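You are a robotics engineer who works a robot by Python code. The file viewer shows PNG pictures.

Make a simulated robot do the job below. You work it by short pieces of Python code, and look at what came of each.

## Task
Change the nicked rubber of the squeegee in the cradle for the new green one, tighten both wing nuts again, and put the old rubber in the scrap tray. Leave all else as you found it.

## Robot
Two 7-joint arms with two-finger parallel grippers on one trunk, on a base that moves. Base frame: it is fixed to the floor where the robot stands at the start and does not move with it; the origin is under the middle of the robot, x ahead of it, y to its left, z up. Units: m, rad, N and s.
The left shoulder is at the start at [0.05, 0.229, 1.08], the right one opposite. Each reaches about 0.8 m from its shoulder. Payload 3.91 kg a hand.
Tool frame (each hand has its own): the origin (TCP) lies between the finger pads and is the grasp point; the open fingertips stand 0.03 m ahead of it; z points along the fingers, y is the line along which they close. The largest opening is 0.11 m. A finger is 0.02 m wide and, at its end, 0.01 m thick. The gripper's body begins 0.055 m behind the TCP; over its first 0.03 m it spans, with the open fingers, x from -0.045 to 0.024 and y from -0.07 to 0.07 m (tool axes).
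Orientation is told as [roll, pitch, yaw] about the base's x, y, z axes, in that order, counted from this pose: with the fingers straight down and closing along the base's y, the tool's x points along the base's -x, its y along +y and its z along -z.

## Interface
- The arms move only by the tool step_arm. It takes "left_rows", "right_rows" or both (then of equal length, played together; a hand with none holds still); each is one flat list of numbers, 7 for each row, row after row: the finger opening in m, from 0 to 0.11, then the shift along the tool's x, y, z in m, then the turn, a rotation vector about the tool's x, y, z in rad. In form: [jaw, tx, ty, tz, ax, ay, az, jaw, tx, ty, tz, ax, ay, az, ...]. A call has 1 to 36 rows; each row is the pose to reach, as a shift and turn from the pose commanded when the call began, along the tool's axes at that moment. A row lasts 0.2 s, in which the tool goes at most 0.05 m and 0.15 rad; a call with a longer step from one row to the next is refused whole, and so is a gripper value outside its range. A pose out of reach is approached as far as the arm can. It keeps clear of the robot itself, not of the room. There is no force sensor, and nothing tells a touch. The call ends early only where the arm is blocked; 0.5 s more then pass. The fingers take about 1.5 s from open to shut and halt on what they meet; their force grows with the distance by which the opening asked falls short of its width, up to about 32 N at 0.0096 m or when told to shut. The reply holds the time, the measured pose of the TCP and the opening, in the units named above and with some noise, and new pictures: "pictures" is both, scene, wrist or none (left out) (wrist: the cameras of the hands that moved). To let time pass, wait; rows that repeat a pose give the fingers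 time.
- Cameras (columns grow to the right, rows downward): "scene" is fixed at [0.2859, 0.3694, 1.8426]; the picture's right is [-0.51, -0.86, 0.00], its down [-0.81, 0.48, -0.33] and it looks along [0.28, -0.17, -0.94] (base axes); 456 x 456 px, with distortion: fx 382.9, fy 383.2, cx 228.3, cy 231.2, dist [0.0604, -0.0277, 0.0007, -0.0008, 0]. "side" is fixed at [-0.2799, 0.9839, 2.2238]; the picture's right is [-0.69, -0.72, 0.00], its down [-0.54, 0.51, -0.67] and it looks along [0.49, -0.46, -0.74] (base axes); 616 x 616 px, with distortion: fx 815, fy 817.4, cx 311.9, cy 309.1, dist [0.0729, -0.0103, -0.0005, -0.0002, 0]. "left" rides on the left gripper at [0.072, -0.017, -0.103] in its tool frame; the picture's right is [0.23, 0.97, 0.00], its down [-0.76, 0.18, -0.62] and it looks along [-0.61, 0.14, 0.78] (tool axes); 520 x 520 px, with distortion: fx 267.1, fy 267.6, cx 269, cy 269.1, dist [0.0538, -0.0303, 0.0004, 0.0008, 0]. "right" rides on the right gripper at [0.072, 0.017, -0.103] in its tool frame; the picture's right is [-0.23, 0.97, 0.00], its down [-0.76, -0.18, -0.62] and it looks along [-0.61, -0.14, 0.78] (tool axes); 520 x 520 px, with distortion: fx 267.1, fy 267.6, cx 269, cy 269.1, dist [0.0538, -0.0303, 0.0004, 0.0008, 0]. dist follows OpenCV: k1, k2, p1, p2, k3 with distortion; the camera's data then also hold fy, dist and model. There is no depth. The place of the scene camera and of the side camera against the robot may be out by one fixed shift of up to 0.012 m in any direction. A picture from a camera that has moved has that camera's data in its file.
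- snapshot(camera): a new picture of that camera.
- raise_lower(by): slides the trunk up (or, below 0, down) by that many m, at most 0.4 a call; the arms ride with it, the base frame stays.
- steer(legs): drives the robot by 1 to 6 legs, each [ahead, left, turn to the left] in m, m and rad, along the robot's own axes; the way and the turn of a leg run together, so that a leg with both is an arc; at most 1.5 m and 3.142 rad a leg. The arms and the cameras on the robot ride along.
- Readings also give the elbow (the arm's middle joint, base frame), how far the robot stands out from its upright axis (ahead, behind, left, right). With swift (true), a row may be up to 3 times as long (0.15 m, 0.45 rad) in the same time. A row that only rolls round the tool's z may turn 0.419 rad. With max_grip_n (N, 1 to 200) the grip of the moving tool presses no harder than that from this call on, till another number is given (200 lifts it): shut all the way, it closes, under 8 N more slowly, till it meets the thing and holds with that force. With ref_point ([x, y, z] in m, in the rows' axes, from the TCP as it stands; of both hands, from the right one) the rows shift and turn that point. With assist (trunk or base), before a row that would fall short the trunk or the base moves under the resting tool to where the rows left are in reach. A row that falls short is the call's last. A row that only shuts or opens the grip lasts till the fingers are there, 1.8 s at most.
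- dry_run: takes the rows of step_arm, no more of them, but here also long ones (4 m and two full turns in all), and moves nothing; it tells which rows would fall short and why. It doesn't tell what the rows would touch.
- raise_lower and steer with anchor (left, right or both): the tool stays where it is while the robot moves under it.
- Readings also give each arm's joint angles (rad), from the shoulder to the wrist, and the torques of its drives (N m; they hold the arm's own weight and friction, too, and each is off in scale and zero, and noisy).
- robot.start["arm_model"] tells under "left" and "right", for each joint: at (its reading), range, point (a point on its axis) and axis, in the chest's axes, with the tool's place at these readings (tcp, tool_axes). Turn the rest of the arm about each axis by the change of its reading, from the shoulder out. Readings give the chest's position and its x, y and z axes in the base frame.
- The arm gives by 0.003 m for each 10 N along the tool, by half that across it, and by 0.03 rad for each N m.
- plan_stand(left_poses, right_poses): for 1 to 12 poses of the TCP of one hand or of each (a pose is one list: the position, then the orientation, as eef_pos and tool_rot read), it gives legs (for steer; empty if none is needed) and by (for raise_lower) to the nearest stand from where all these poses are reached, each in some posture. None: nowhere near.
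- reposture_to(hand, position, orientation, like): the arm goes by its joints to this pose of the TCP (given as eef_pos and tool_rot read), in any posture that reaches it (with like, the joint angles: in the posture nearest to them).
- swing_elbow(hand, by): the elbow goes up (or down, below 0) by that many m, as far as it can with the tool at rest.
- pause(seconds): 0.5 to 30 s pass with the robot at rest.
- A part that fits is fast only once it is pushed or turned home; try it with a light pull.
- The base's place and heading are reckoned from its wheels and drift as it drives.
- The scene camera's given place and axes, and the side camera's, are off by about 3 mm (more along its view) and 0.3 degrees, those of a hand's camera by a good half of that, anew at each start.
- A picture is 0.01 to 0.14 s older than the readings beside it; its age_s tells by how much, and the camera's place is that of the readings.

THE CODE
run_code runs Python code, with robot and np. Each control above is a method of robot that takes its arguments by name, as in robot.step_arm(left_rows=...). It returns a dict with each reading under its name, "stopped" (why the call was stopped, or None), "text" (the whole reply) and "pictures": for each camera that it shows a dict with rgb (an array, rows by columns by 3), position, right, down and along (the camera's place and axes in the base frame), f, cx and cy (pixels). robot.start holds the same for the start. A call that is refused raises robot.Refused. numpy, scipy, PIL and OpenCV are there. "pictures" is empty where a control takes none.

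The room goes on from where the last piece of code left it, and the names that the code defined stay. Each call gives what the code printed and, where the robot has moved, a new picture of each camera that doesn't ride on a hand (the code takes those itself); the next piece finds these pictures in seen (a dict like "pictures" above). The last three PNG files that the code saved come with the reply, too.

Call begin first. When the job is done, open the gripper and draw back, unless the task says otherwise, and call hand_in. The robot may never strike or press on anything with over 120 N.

Request:
begin()

```text
The code runs in /workdir/runs/start0.
clock: 0.0
left_eef_pos: [0.5274, 0.2268, 1.0554]
left_tool_rot: [0.0, 0.0, -0.002]
left_gripper_width: 0.1101
left_joint angles: [1.738, 0.63, -1.297, 1.333, -1.52, 1.963, -2.41]
left_joint torques: [19.12, 0.25, 7.49, -0.8, -0.04, -0.01, -0.07]
left_elbow: [0.307, 0.3947, 1.129]
right_eef_pos: [0.3763, -0.181, 1.0243]
right_tool_rot: [0.001, 0.002, 0.001]
right_gripper_width: 0.1103
right_joint angles: [1.539, 0.784, -1.065, 2.035, -1.361, 2.011, -1.848]
right_joint torques: [16.64, 0.75, 4.46, -0.46, -0.13, 0.05, -0.08]
right_elbow: [0.2814, -0.4344, 1.0826]
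trunk travel left (down, up): [-0.3, 0.203]
robot x, y, heading: [-0.0007, 0.0015, 0.001]
stands out: [0.575, 0.295, 0.466, 0.505]
chest position: [0.0001, -0.0001, 1.0796]
chest axes: [[1.0, 0.0, 0.0], [0.0, 1.0, 0.0], [0.0, 0.0, 1.0]]
at 0 s; pictures: scene, side
```

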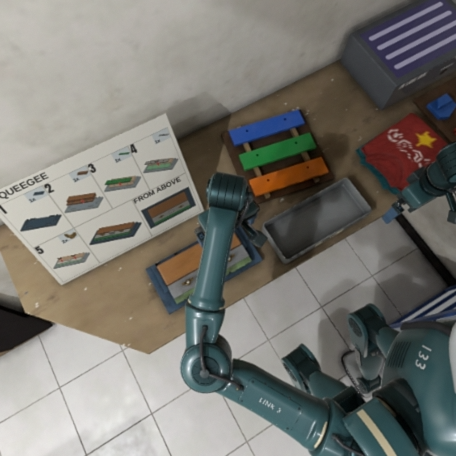

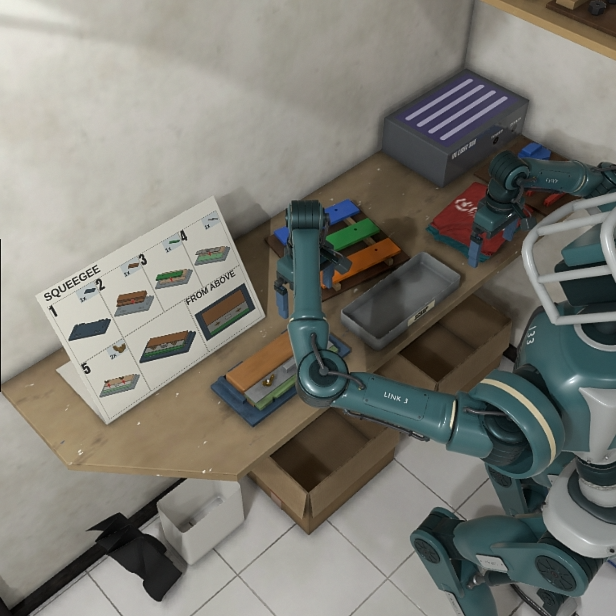

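```python
from PIL import Image
import cv2, json
print(robot.start.keys())
print(robot.start['arm_model'])
def save(p,name,scale=1,crop=None):
    im=Image.fromarray(p['rgb'])
    if crop: im=im.crop(crop)
    if scale!=1: im=im.resize((int(im.width*scale),int(im.height*scale)),Image.LANCZOS)
    im.save(name)
r=robot.snapshot(camera='left'); print(r['text']); print({k:v for k,v in r['pictures']['left'].items() if k!='rgb'})
save(r['pictures']['left'],'l.png',2)
r2=robot.snapshot(camera='right');save(r2['pictures']['right'],'r.png',2)
r3=robot.snapshot(camera='side');save(r3['pictures']['side'],'s.png',4,(20,180,290,440))
```

```text
dict_keys(['stopped', 'text', 'clock', 'left_eef_pos', 'left_tool_rot', 'left_gripper_width', 'left_joint angles', 'left_joint torques', 'left_elbow', 'right_eef_pos', 'right_tool_rot', 'right_gripper_width', 'right_joint angles', 'right_joint torques', 'right_elbow', 'trunk travel left (down, up)', 'robot x, y, heading', 'stands out', 'chest position', 'chest axes', 'pictures', 'arm_model'])
{'left': {'at': [1.73887, 0.62989, -1.29765, 1.33256, -1.52053, 1.9635, -2.40943], 'range': [[-1.15192, 2.96706], [-0.40143, 2.56563], [-2.56563, 2.56563], [0.03491, 2.51327], [-2.86234, 2.86234], [-2.00713, 2.00713], [-3.00197, 3.00197]], 'point': [[0.05, 0.1646, 0.0], [0.05, 0.229, 0.0], [0.1241, 0.2838, 0.0126], [0.3073, 0.396, 0.0491], [0.3863, 0.3519, 0.0868], [0.5266, 0.226, 0.1648], [0.5266, 0.226, 0.1098]], 'axis': [[0.0, -1.0, 0.0], [-0.1673, 0.0, 0.9859], [-0.7967, -0.5891, -0.1352], [0.3178, -0.218, -0.9228], [-0.6875, 0.6172, -0.3826], [0.6681, 0.7441, -0.0001], [0.0001, 0.0001, 1.0]], 'slides': [False, False, False, False, False, False, False], 'tcp': [0.5265, 0.226, -0.0252], 'tool_axes': [[-1.0, -0.0005, 0.0001], [-0.0005, 1.0, -0.0001],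 [-0.0001, -0.0001, -1.0]]}, 'right': {'at': [1.53886, 0.78348, -1.06535, 2.03575, -1.36171, 2.00992, -1.8483], 'range': [[-1.15192, 2.96706], [-0.40143, 2.56563], [-2.56563, 2.56563], [0.03491, 2.51327], [-2.86234, 2.86234], [-2.00713, 2.00713], [-3.00197, 3.00197]], 'point': [[0.05, -0.1646, 0.0], [0.05, -0.229, 0.0], [0.1159, -0.2946, -0.0021], [0.2822, -0.4354, 0.0023], [0.3243, -0.3589, 0.0468], [0.3749, -0.1813, 0.1336], [0.3749, -0.1813, 0.0786]], 'axis': [[0.0, -1.0, 0.0], [-0.032, 0.0, -0.9995], [0.7082, -0.7057, -0.0227], [-0.3136, -0.3431, 0.8854], [0.248, 0.8705, 0.4251], [-0.9617, 0.274, 0.0], [0.0, 0.0, -1.0]], 'slides': [False, False, False, False, False, False, False], 'tcp': [0.3749, -0.1813, -0.0564], 'tool_axes': [[-1.0, 0.0, 0.0], [0.0, 1.0, 0.0], [0.0, 0.0, -1.0]]}}
taken
{'position': array([0.4534, 0.209 , 1.1574]), 'right': array([-2.283e-01,  9.736e-01, -1.000e-04]), 'down': array([0.7618, 0.1787, 0.6226]), 'along': array([ 0.6062,  0.142 , -0.7826]), 'f': 267.1, 'cx': 269.0, 'cy': 269.1, 'fy': 267.6, 'dist': array([ 0.0538, -0.0303,  0.0004,  0.0008,  0.    ]), 'model': 'radial', 'age_s': 0.034}
at 0 s; pictures: l.png, r.png, s.png
```

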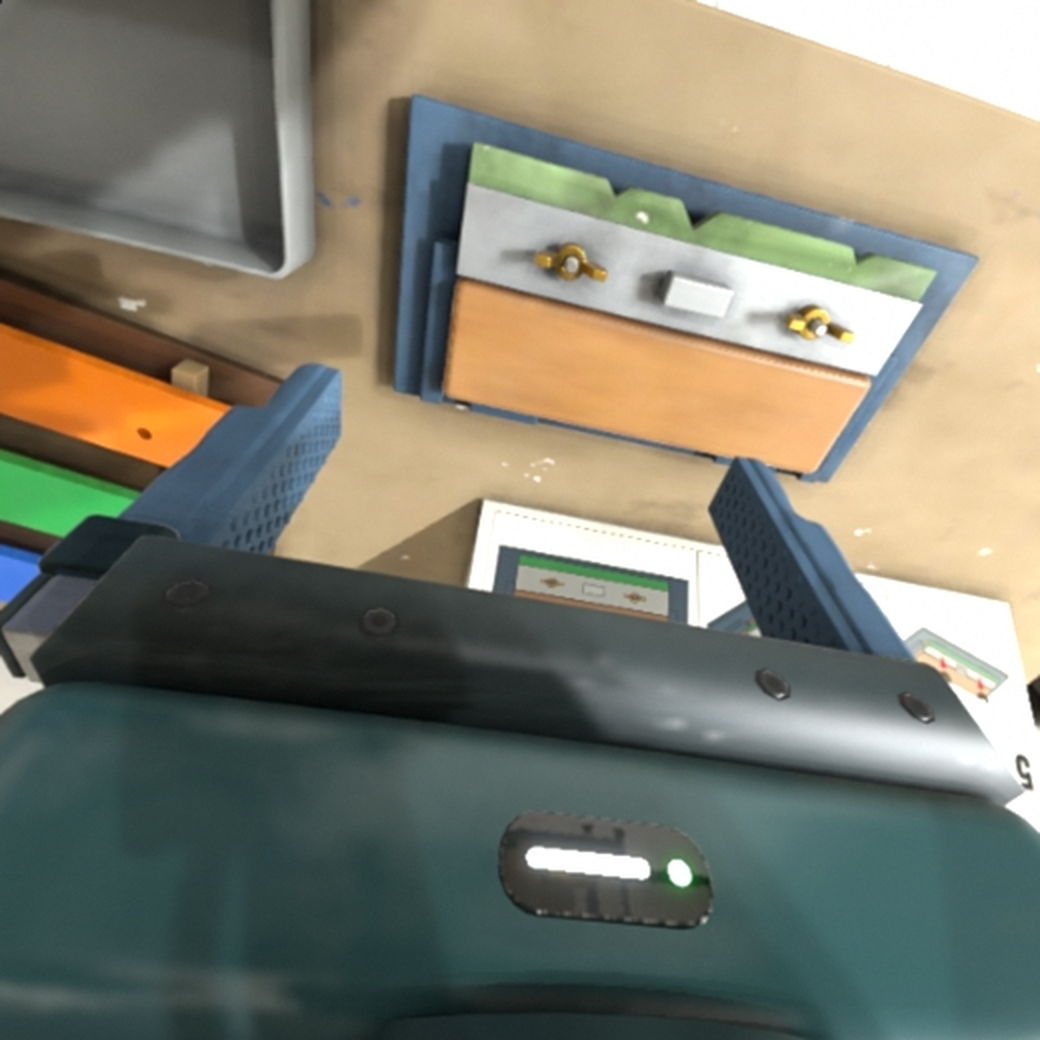

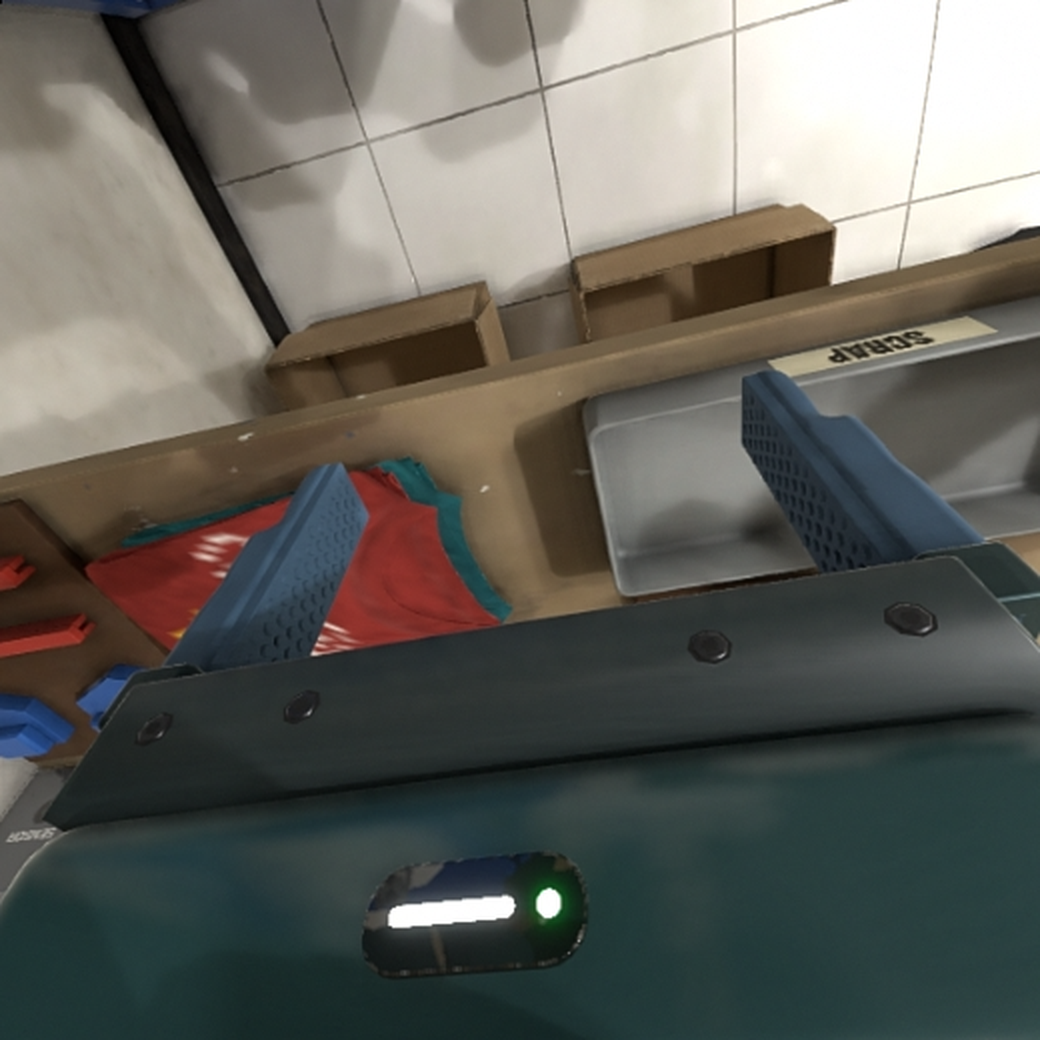

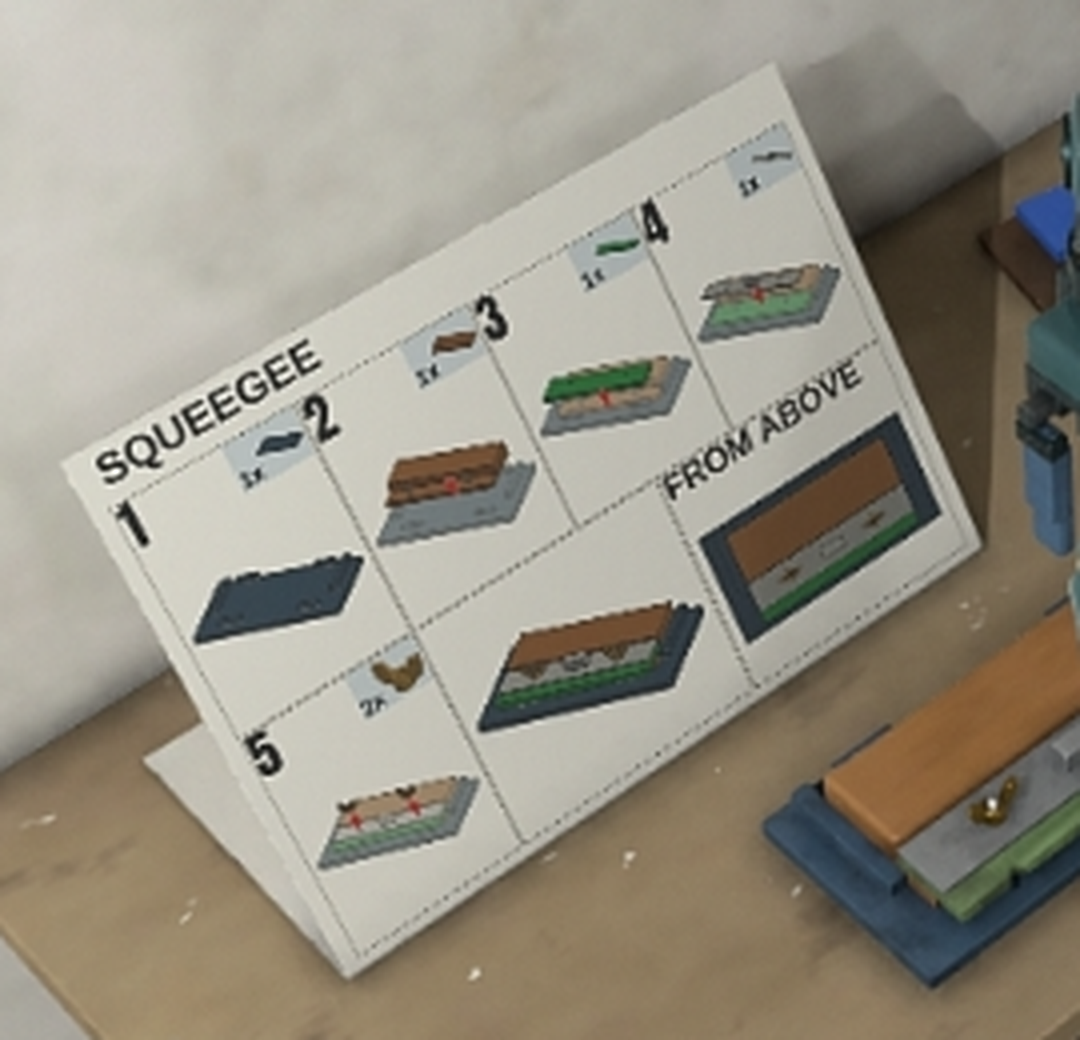

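```python
from scipy.spatial.transform import Rotation as Rot
import time
R0=np.diag([-1.,1,-1])
def rpy2R(rpy): return Rot.from_euler('xyz',rpy).as_matrix()@R0
def R2rpy(R): return Rot.from_matrix(R@R0).as_euler('xyz')
def ray(p,u,v):
    K=np.array([[p['f'],0,p['cx']],[0,p.get('fy',p['f']),p['cy']],[0,0,1.]])
    x,y=cv2.undistortPoints(np.array([[[u,v]]],float),K,np.array(p['dist'],float))[0,0]
    d=x*np.array(p['right'])+y*np.array(p['down'])+np.array(p['along'])
    return np.array(p['position']),d/np.linalg.norm(d)
def proj(p,P):
    P=np.atleast_2d(np.array(P,float))-np.array(p['position'])
    M=np.array([p['right'],p['down'],p['along']])
    c=P@M.T
    K=np.array([[p['f'],0,p['cx']],[0,p.get('fy',p['f']),p['cy']],[0,0,1.]])
    return cv2.projectPoints(c,np.zeros(3),np.zeros(3),K,np.array(p['dist'],float))[0][:,0]
def onz(p,u,v,z):
    o,d=ray(p,u,v); return o+d*(z-o[2])/d[2]
def tri(obs):
    A=np.zeros((3,3));b=np.zeros(3);rs=[]
    for p,u,v in obs:
        o,d=ray(p,u,v);M=np.eye(3)-np.outer(d,d);A+=M;b+=M@o;rs.append((o,M))
    X=np.linalg.solve(A,b)
    return X,[round(float(np.linalg.norm(M@(X-o))),4) for o,M in rs]
np.set_printoptions(precision=4,suppress=True)
L0=r['pictures']['left'];S0=r3['pictures']['side'];C0=robot.start['pictures']['scene']
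print(tri([(L0,818/2,328/2),(S0,20+992/4,180+805/4)]))
print(tri([(L0,977/2,257/2),(S0,20+933/4,180+985/4)]))
print(tri([(L0,828/2,482/2),(S0,20+765/4,180+828/4)]))
print(tri([(L0,485/2,500/2),(S0,20+980/4,180+545/4)]))
save(C0,'c.png',3,(120,80,400,340))
save(S0,'s.png',4,(200,170,480,440))
```

```text
(array([0.5047, 0.3559, 0.8975]), [0.002, 0.002])
(array([0.4636, 0.4337, 0.8607]), [0.0017, 0.0017])
(array([0.5961, 0.4343, 0.8622]), [0.0014, 0.0014])
(array([0.6686, 0.2211, 0.8542]), [0.0038, 0.0038])
at 0 s; pictures: c.png, s.png
```

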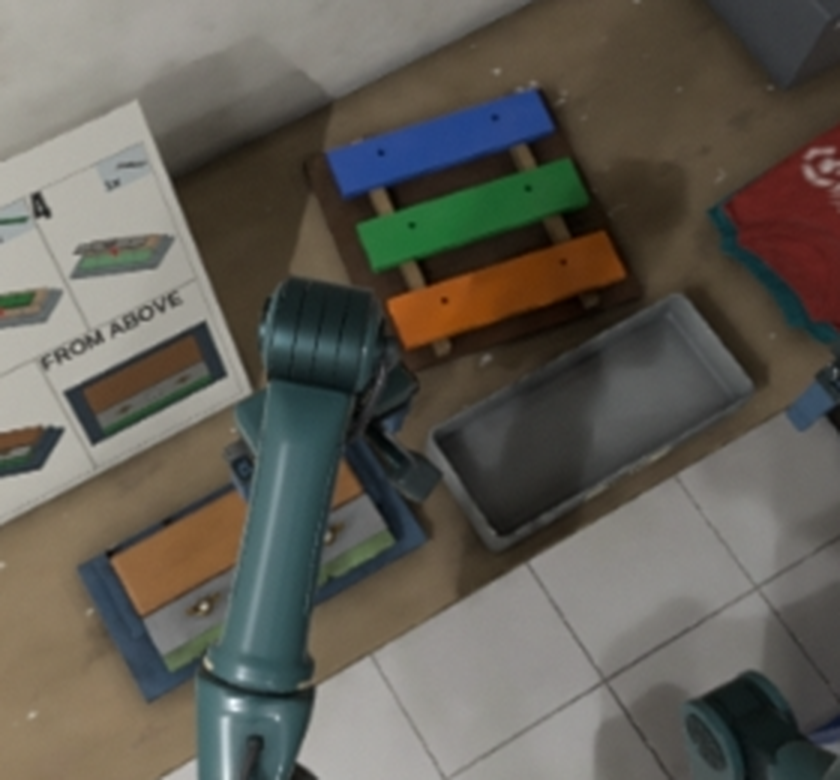

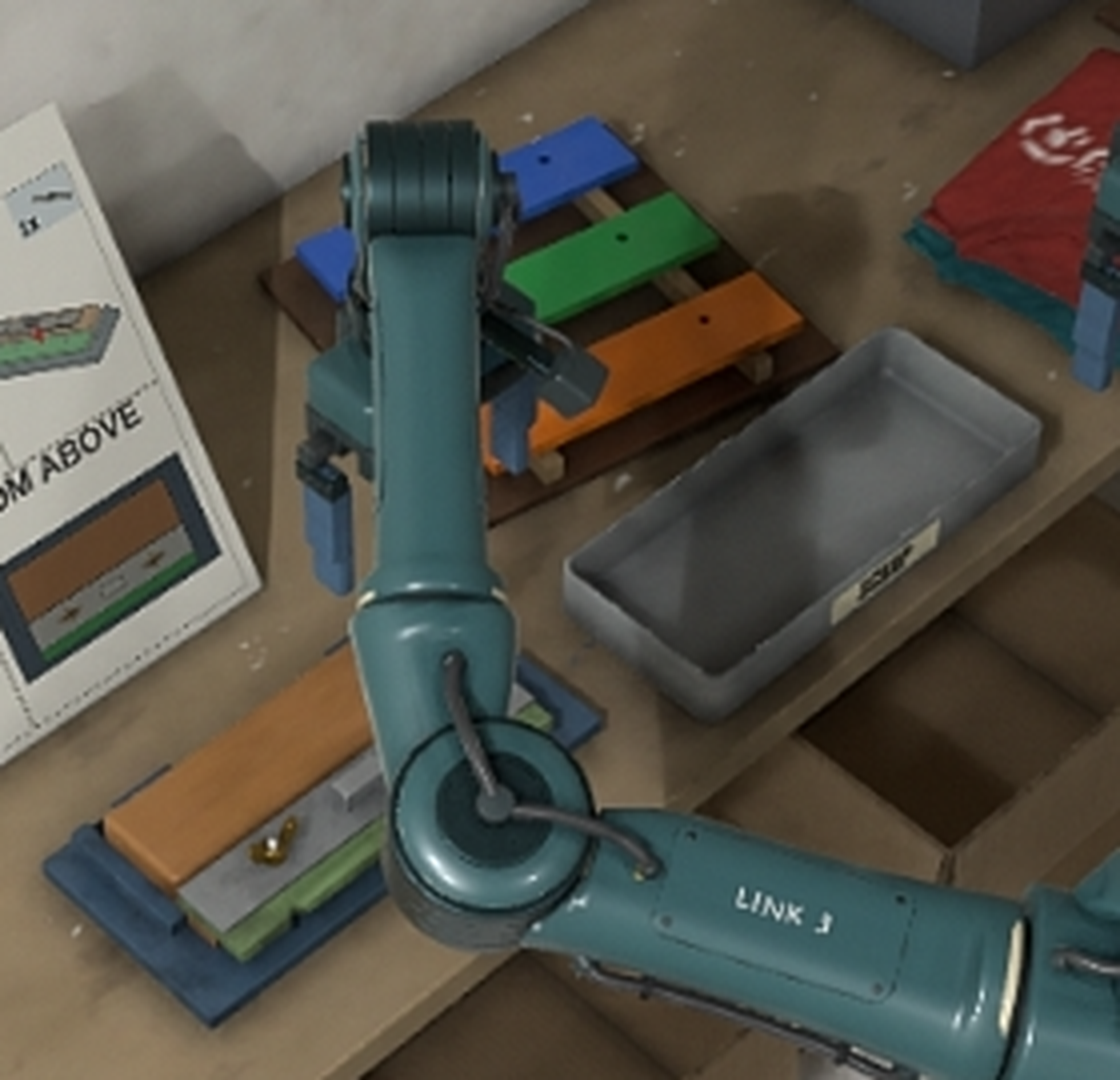

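```python
cmd={}
last={}
def upd(r):
    global last
    last=r
def sync(hand,r):
    cmd[hand]=dict(p=np.array(r[hand+'_eef_pos'],float),R=rpy2R(r[hand+'_tool_rot']),j=cmd.get(hand,{}).get('j',0.11))
cmd['left']=dict(p=np.array([0.5265,0.226,1.0548]),R=rpy2R([0,0,0]),j=0.11)
cmd['right']=dict(p=np.array([0.3749,-0.1813,1.0236]),R=rpy2R([0,0,0]),j=0.11)
def rows_for(hand,poses):
    c=cmd[hand];rows=[]
    for p,R,j in poses:
        rows+= [float(j)]+list(map(float,c['R'].T@(np.array(p)-c['p'])))+list(map(float,Rot.from_matrix(c['R'].T@R).as_rotvec()))
    return rows
def status(r,hand):
    print('t',r['clock'],hand,'pos',np.array(r[hand+'_eef_pos']),'rot',np.array(r[hand+'_tool_rot']),'w',r[hand+'_gripper_width'],'err',(np.array(r[hand+'_eef_pos'])-cmd[hand]['p']).round(4),'stopped',r['stopped'])
    print('   q',r[hand+'_joint angles'],'tau',r[hand+'_joint torques'])
def play(hand,poses,pictures='none',quiet=False,**kw):
    r=None
    for i in range(0,len(poses),36):
        ch=poses[i:i+36]
        r=robot.step_arm(**{hand+'_rows':rows_for(hand,ch)},pictures=pictures if i+36>=len(poses) else 'none',**kw)
        upd(r)
        p,R,j=ch[-1]
        cmd[hand]=dict(p=np.array(p,float),R=R,j=j)
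        if r['stopped']:
            print('STOPPED',r['text']); sync(hand,r); raise RuntimeError('stopped')
    if not quiet: status(r,hand)
    return r
def interp(a,b,step=0.03,astep=0.12,n=None):
    p0,Ra,j0=a;p1,Rb,j1=b
    rv=Rot.from_matrix(Ra.T@Rb).as_rotvec()
    if n is None: n=max(1,int(np.ceil(np.linalg.norm(np.array(p1)-p0)/step)),int(np.ceil(np.linalg.norm(rv)/astep)))
    return [(np.array(p0)+(np.array(p1)-p0)*k/n,Ra@Rot.from_rotvec(rv*k/n).as_matrix(),j1) for k in range(1,n+1)]
def cur(hand): c=cmd[hand];return (c['p'].copy(),c['R'].copy(),c['j'])
def tgt(hand,p=None,rpy=None,j=None,R=None,d=None):
    c=cur(hand)
    P=c[0] if p is None else np.array(p,float)
    if d is not None: P=P+np.array(d,float)
    return (P, R if R is not None else (c[1] if rpy is None else rpy2R(rpy)), c[2] if j is None else j)
def move(hand,p=None,rpy=None,j=None,R=None,d=None,step=0.03,astep=0.12,hold=0,**kw):
    b=tgt(hand,p,rpy,j,R,d)
    return play(hand,interp(cur(hand),b,step,astep)+[b]*hold,**kw)
def dry(hand,p=None,rpy=None,j=None,R=None,d=None):
    b=tgt(hand,p,rpy,j,R,d)
    print(robot.dry_run(**{hand+'_rows':rows_for(hand,interp(cur(hand),b,0.05,0.15)[:36])})['text'])
def snap(cam='left'): return robot.snapshot(camera=cam)['pictures'][cam]
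r=robot.raise_lower(by=0.08); print(r['text'])
for h in cmd: cmd[h]['p'][2]+=0.08
dry('left',[0.52,0.30,1.02],[0,0,0])
dry('left',[0.55,0.33,1.12],[0,-0.5,0])
dry('left',[0.62,0.05,1.04],[0,0,0])
```

```text
clock: 1.5
left_eef_pos: [0.5272, 0.2263, 1.1338]
left_tool_rot: [0.0, 0.0, -0.001]
left_gripper_width: 0.1101
left_joint angles: [1.742, 0.628, -1.299, 1.33, -1.52, 1.965, -2.41]
left_joint torques: [19.97, -0.14, 7.65, -0.78, 0.02, 0.06, -0.16]
left_elbow: [0.3093, 0.3961, 1.2097]
right_eef_pos: [0.3754, -0.1823, 1.1041]
right_tool_rot: [0.001, 0.002, 0.001]
right_gripper_width: 0.1103
right_joint angles: [1.541, 0.784, -1.063, 2.035, -1.36, 2.012, -1.848]
right_joint torques: [16.92, 0.19, 4.73, -0.84, 0.0, 0.12, -0.11]
right_elbow: [0.2801, -0.4376, 1.1609]
trunk travel left (down, up): [-0.38, 0.123]
robot x, y, heading: [-0.0007, 0.0015, 0.001]
stands out: [0.575, 0.295, 0.465, 0.504]
chest position: [-0.0006, -0.0004, 1.1583]
chest axes: [[1.0, 0.0, -0.0002], [0.0, 1.0, 0.0], [0.0002, 0.0, 1.0]]
every row is in reach
every row is in reach
every row is in reach
at 2 s; pictures: scene, side
```

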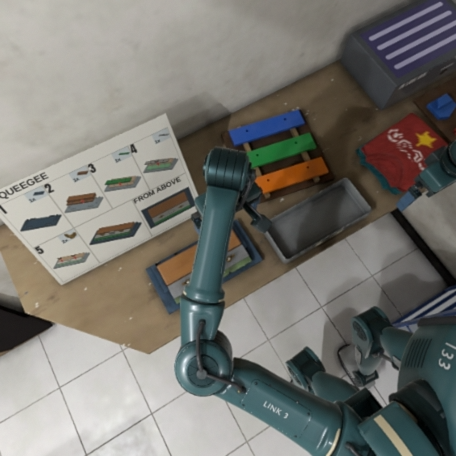

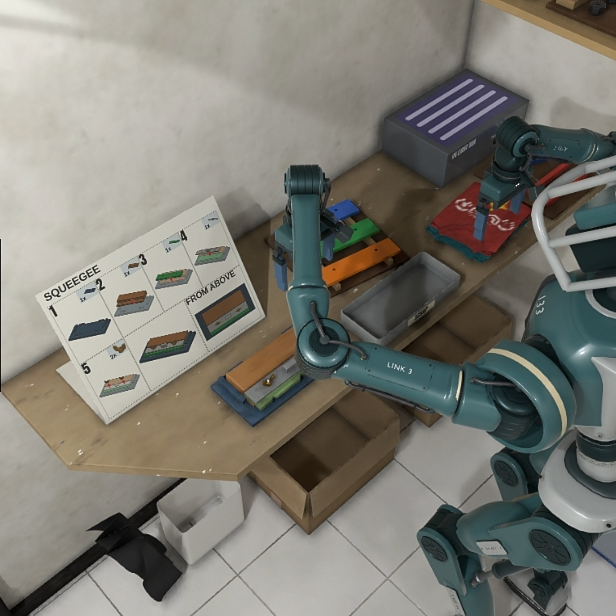

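```python
V={}
move('left',[0.64,0.33,1.12],[0,-0.6,0]); V['b1']=snap(); save({'rgb':V['b1']['rgb'][::-1,::-1]},'a.png',2)
move('left',[0.64,0.46,1.12],[0,-0.6,0]); V['b2']=snap(); save({'rgb':V['b2']['rgb'][::-1,::-1]},'b.png',2)
move('left',[0.53,0.31,1.05],[0,0,0]);
move('left',[0.53,0.31,0.98],[0,0,0]); V['s1']=snap(); save(V['s1'],'c.png',2)
```

```text
t 3.2 left pos [0.6401 0.3303 1.1207] rot [ 0.006 -0.601 -0.007] w 0.1101 err [0.0001 0.0003 0.0007] stopped None
   q [1.707, 0.843, -1.415, 1.321, -1.826, 1.309, -2.658] tau [18.54, 0.74, 8.13, -0.42, -0.32, -0.69, -0.03]
t 4.9 left pos [0.6392 0.4538 1.1192] rot [ 0.006 -0.601 -0.007] w 0.1101 err [-0.0008 -0.0062 -0.0008] stopped None
   q [1.82, 0.956, -1.606, 1.079, -1.602, 1.192, -3.014] tau [17.56, -1.07, 8.1, -0.7, -0.2, -0.66, -0.03]
t 6.8 left pos [0.5301 0.3034 1.0505] rot [ 0.001 -0.006  0.005] w 0.1101 err [ 0.0001 -0.0066  0.0005] stopped None
   q [1.855, 0.834, -1.751, 1.407, -1.395, 1.63, -2.574] tau [17.44, -0.5, 8.11, -1.71, -0.05, -0.15, -0.1]
t 7.8 left pos [0.5312 0.3049 0.9809] rot [ 0.001 -0.006  0.005] w 0.1101 err [ 0.0012 -0.0051  0.0009] stopped None
   q [1.73, 0.852, -1.777, 1.442, -1.461, 1.496, -2.562] tau [17.41, 0.22, 8.03, -1.01, -0.13, -0.14, -0.03]
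at 8 s; pictures: scene, side, a.png, b.png, c.png
```

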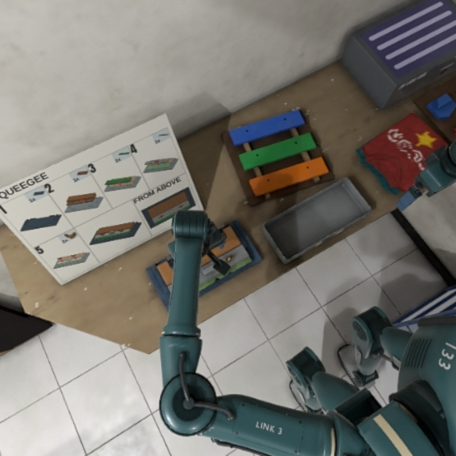

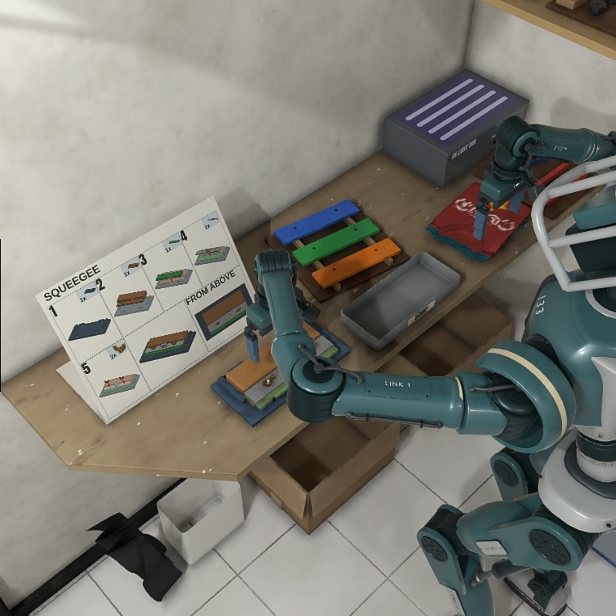

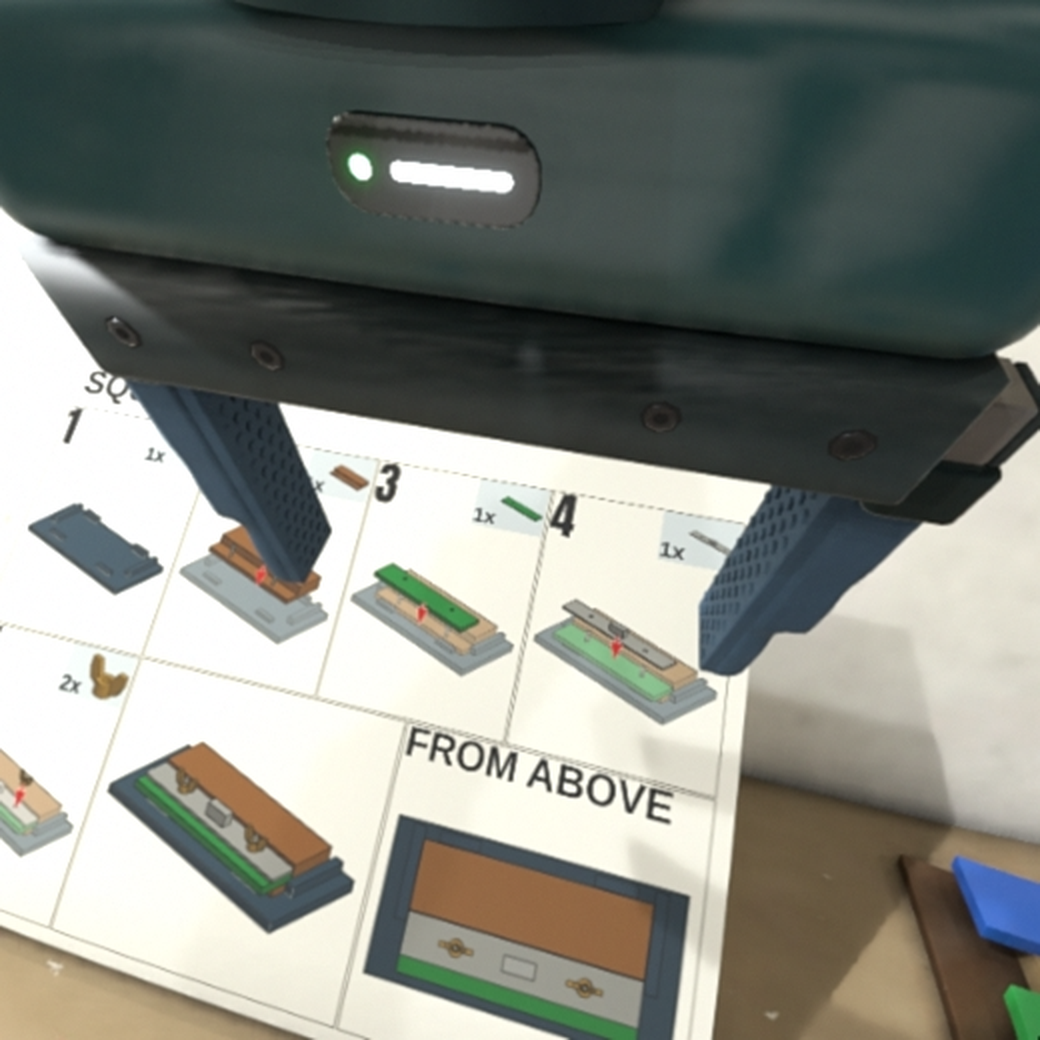

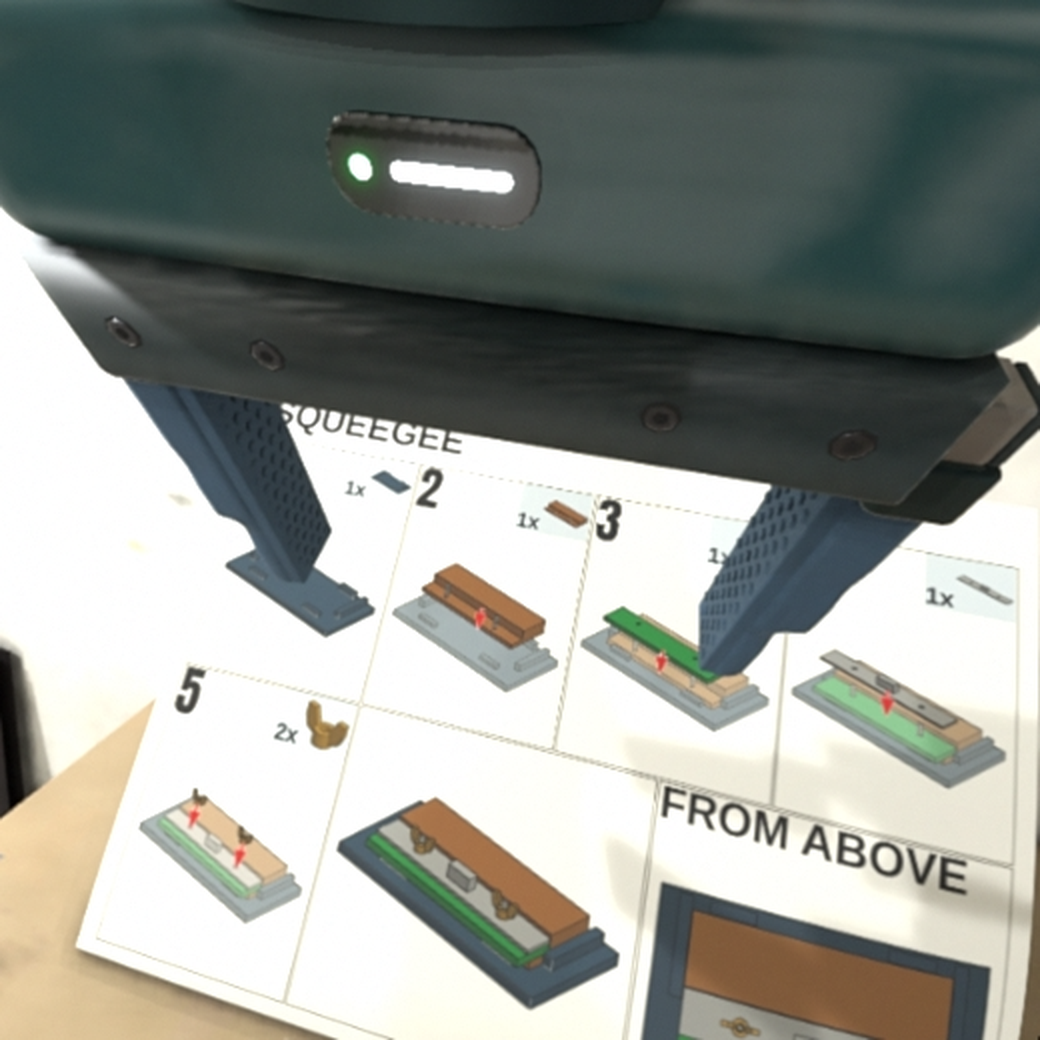

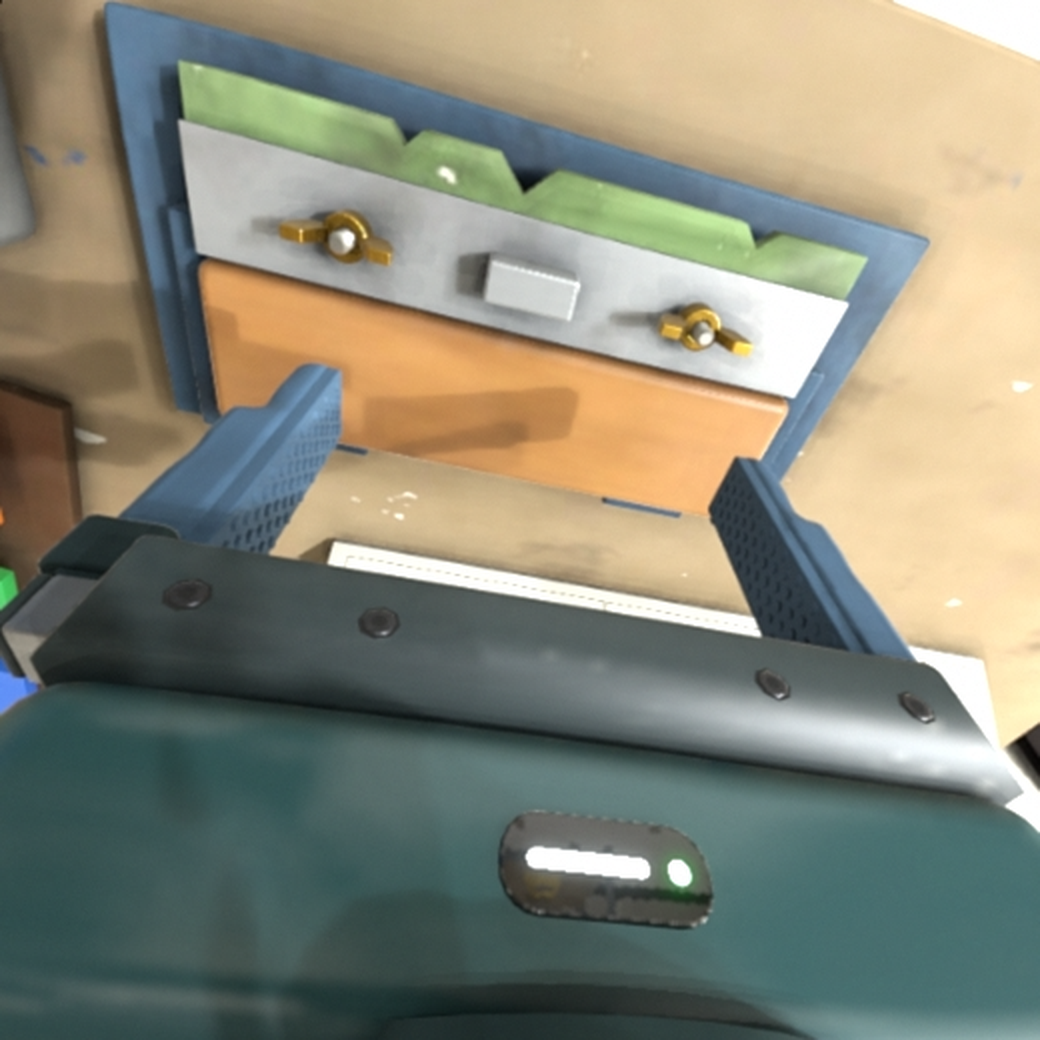

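```python
STD=('clock','left_','right_','trunk travel','robot x','stands out','chest ')
def extra(r): return [l for l in r['text'].split('\n') if not l.startswith(STD)]
def status(r,hand):
    print('t',r['clock'],hand,'pos',np.array(r[hand+'_eef_pos']),'rot',np.array(r[hand+'_tool_rot']),'w',r[hand+'_gripper_width'],'err',(np.array(r[hand+'_eef_pos'])-cmd[hand]['p']).round(4),'stopped',r['stopped'],extra(r))
    print('   q',r[hand+'_joint angles'],'tau',r[hand+'_joint torques'])
def meas(hand,n=4):
    ps=[];rs=[]
    for i in range(n):
        r=robot.pause(seconds=0.5); ps.append(r[hand+'_eef_pos']); rs.append(rpy2R(r[hand+'_tool_rot']))
    ps=np.array(ps); return ps.mean(0),Rot.from_matrix(rs).mean().as_matrix(),ps.std(0)
p,R,s=meas('left',6); print(p,R2rpy(R),s)
cmd['left']['p']=p;cmd['left']['R']=R
move('left',[0.50,0.25,0.97],[0,0,0]); V['s2']=snap(); save(V['s2'],'a.png',2)
move('left',[0.50,0.36,0.97],[0,0,0]); V['s3']=snap(); save(V['s3'],'b.png',2)
move('left',[0.52,0.30,0.96],[0,-0.5,0]); V['s4']=snap(); save(V['s4'],'c.png',2)
```

```text
[0.5311 0.3049 0.9813] [ 0.002  -0.0058  0.005 ] [0.     0.     0.0001]
t 11.9 left pos [0.4992 0.2495 0.9681] rot [ 0.     0.004 -0.001] w 0.1101 err [-0.0008 -0.0005 -0.0019] stopped None ["left joints allow a turn about the tool's z of: [0.524, -5.411]"]
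   q [1.716, 0.824, -1.787, 1.616, -1.473, 1.461, -2.368] tau [17.12, 0.51, 8.35, -1.48, 0.02, 0.05, -0.16]
t 13.1 left pos [0.5001 0.3601 0.9665] rot [-0.004  0.007 -0.004] w 0.1101 err [ 0.0001  0.0001 -0.0035] stopped None ["left joints allow a turn about the tool's z of: [0.349, -5.585]"]
   q [1.702, 1.019, -1.773, 1.518, -1.492, 1.489, -2.656] tau [16.74, -0.46, 7.85, -0.69, -0.12, 0.03, -0.03]
t 14.5 left pos [0.5184 0.2986 0.9584] rot [-0.002 -0.494  0.   ] w 0.1101 err [-0.0016 -0.0014 -0.0016] stopped None ["left joints allow a turn about the tool's z of: [0.698, -5.236]"]
   q [1.672, 1.101, -1.81, 1.901, -1.965, 1.087, -2.222] tau [14.12, 0.49, 8.86, -0.71, -0.33, -0.48, -0.13]
at 15 s; pictures: scene, side, a.png, b.png, c.png
```

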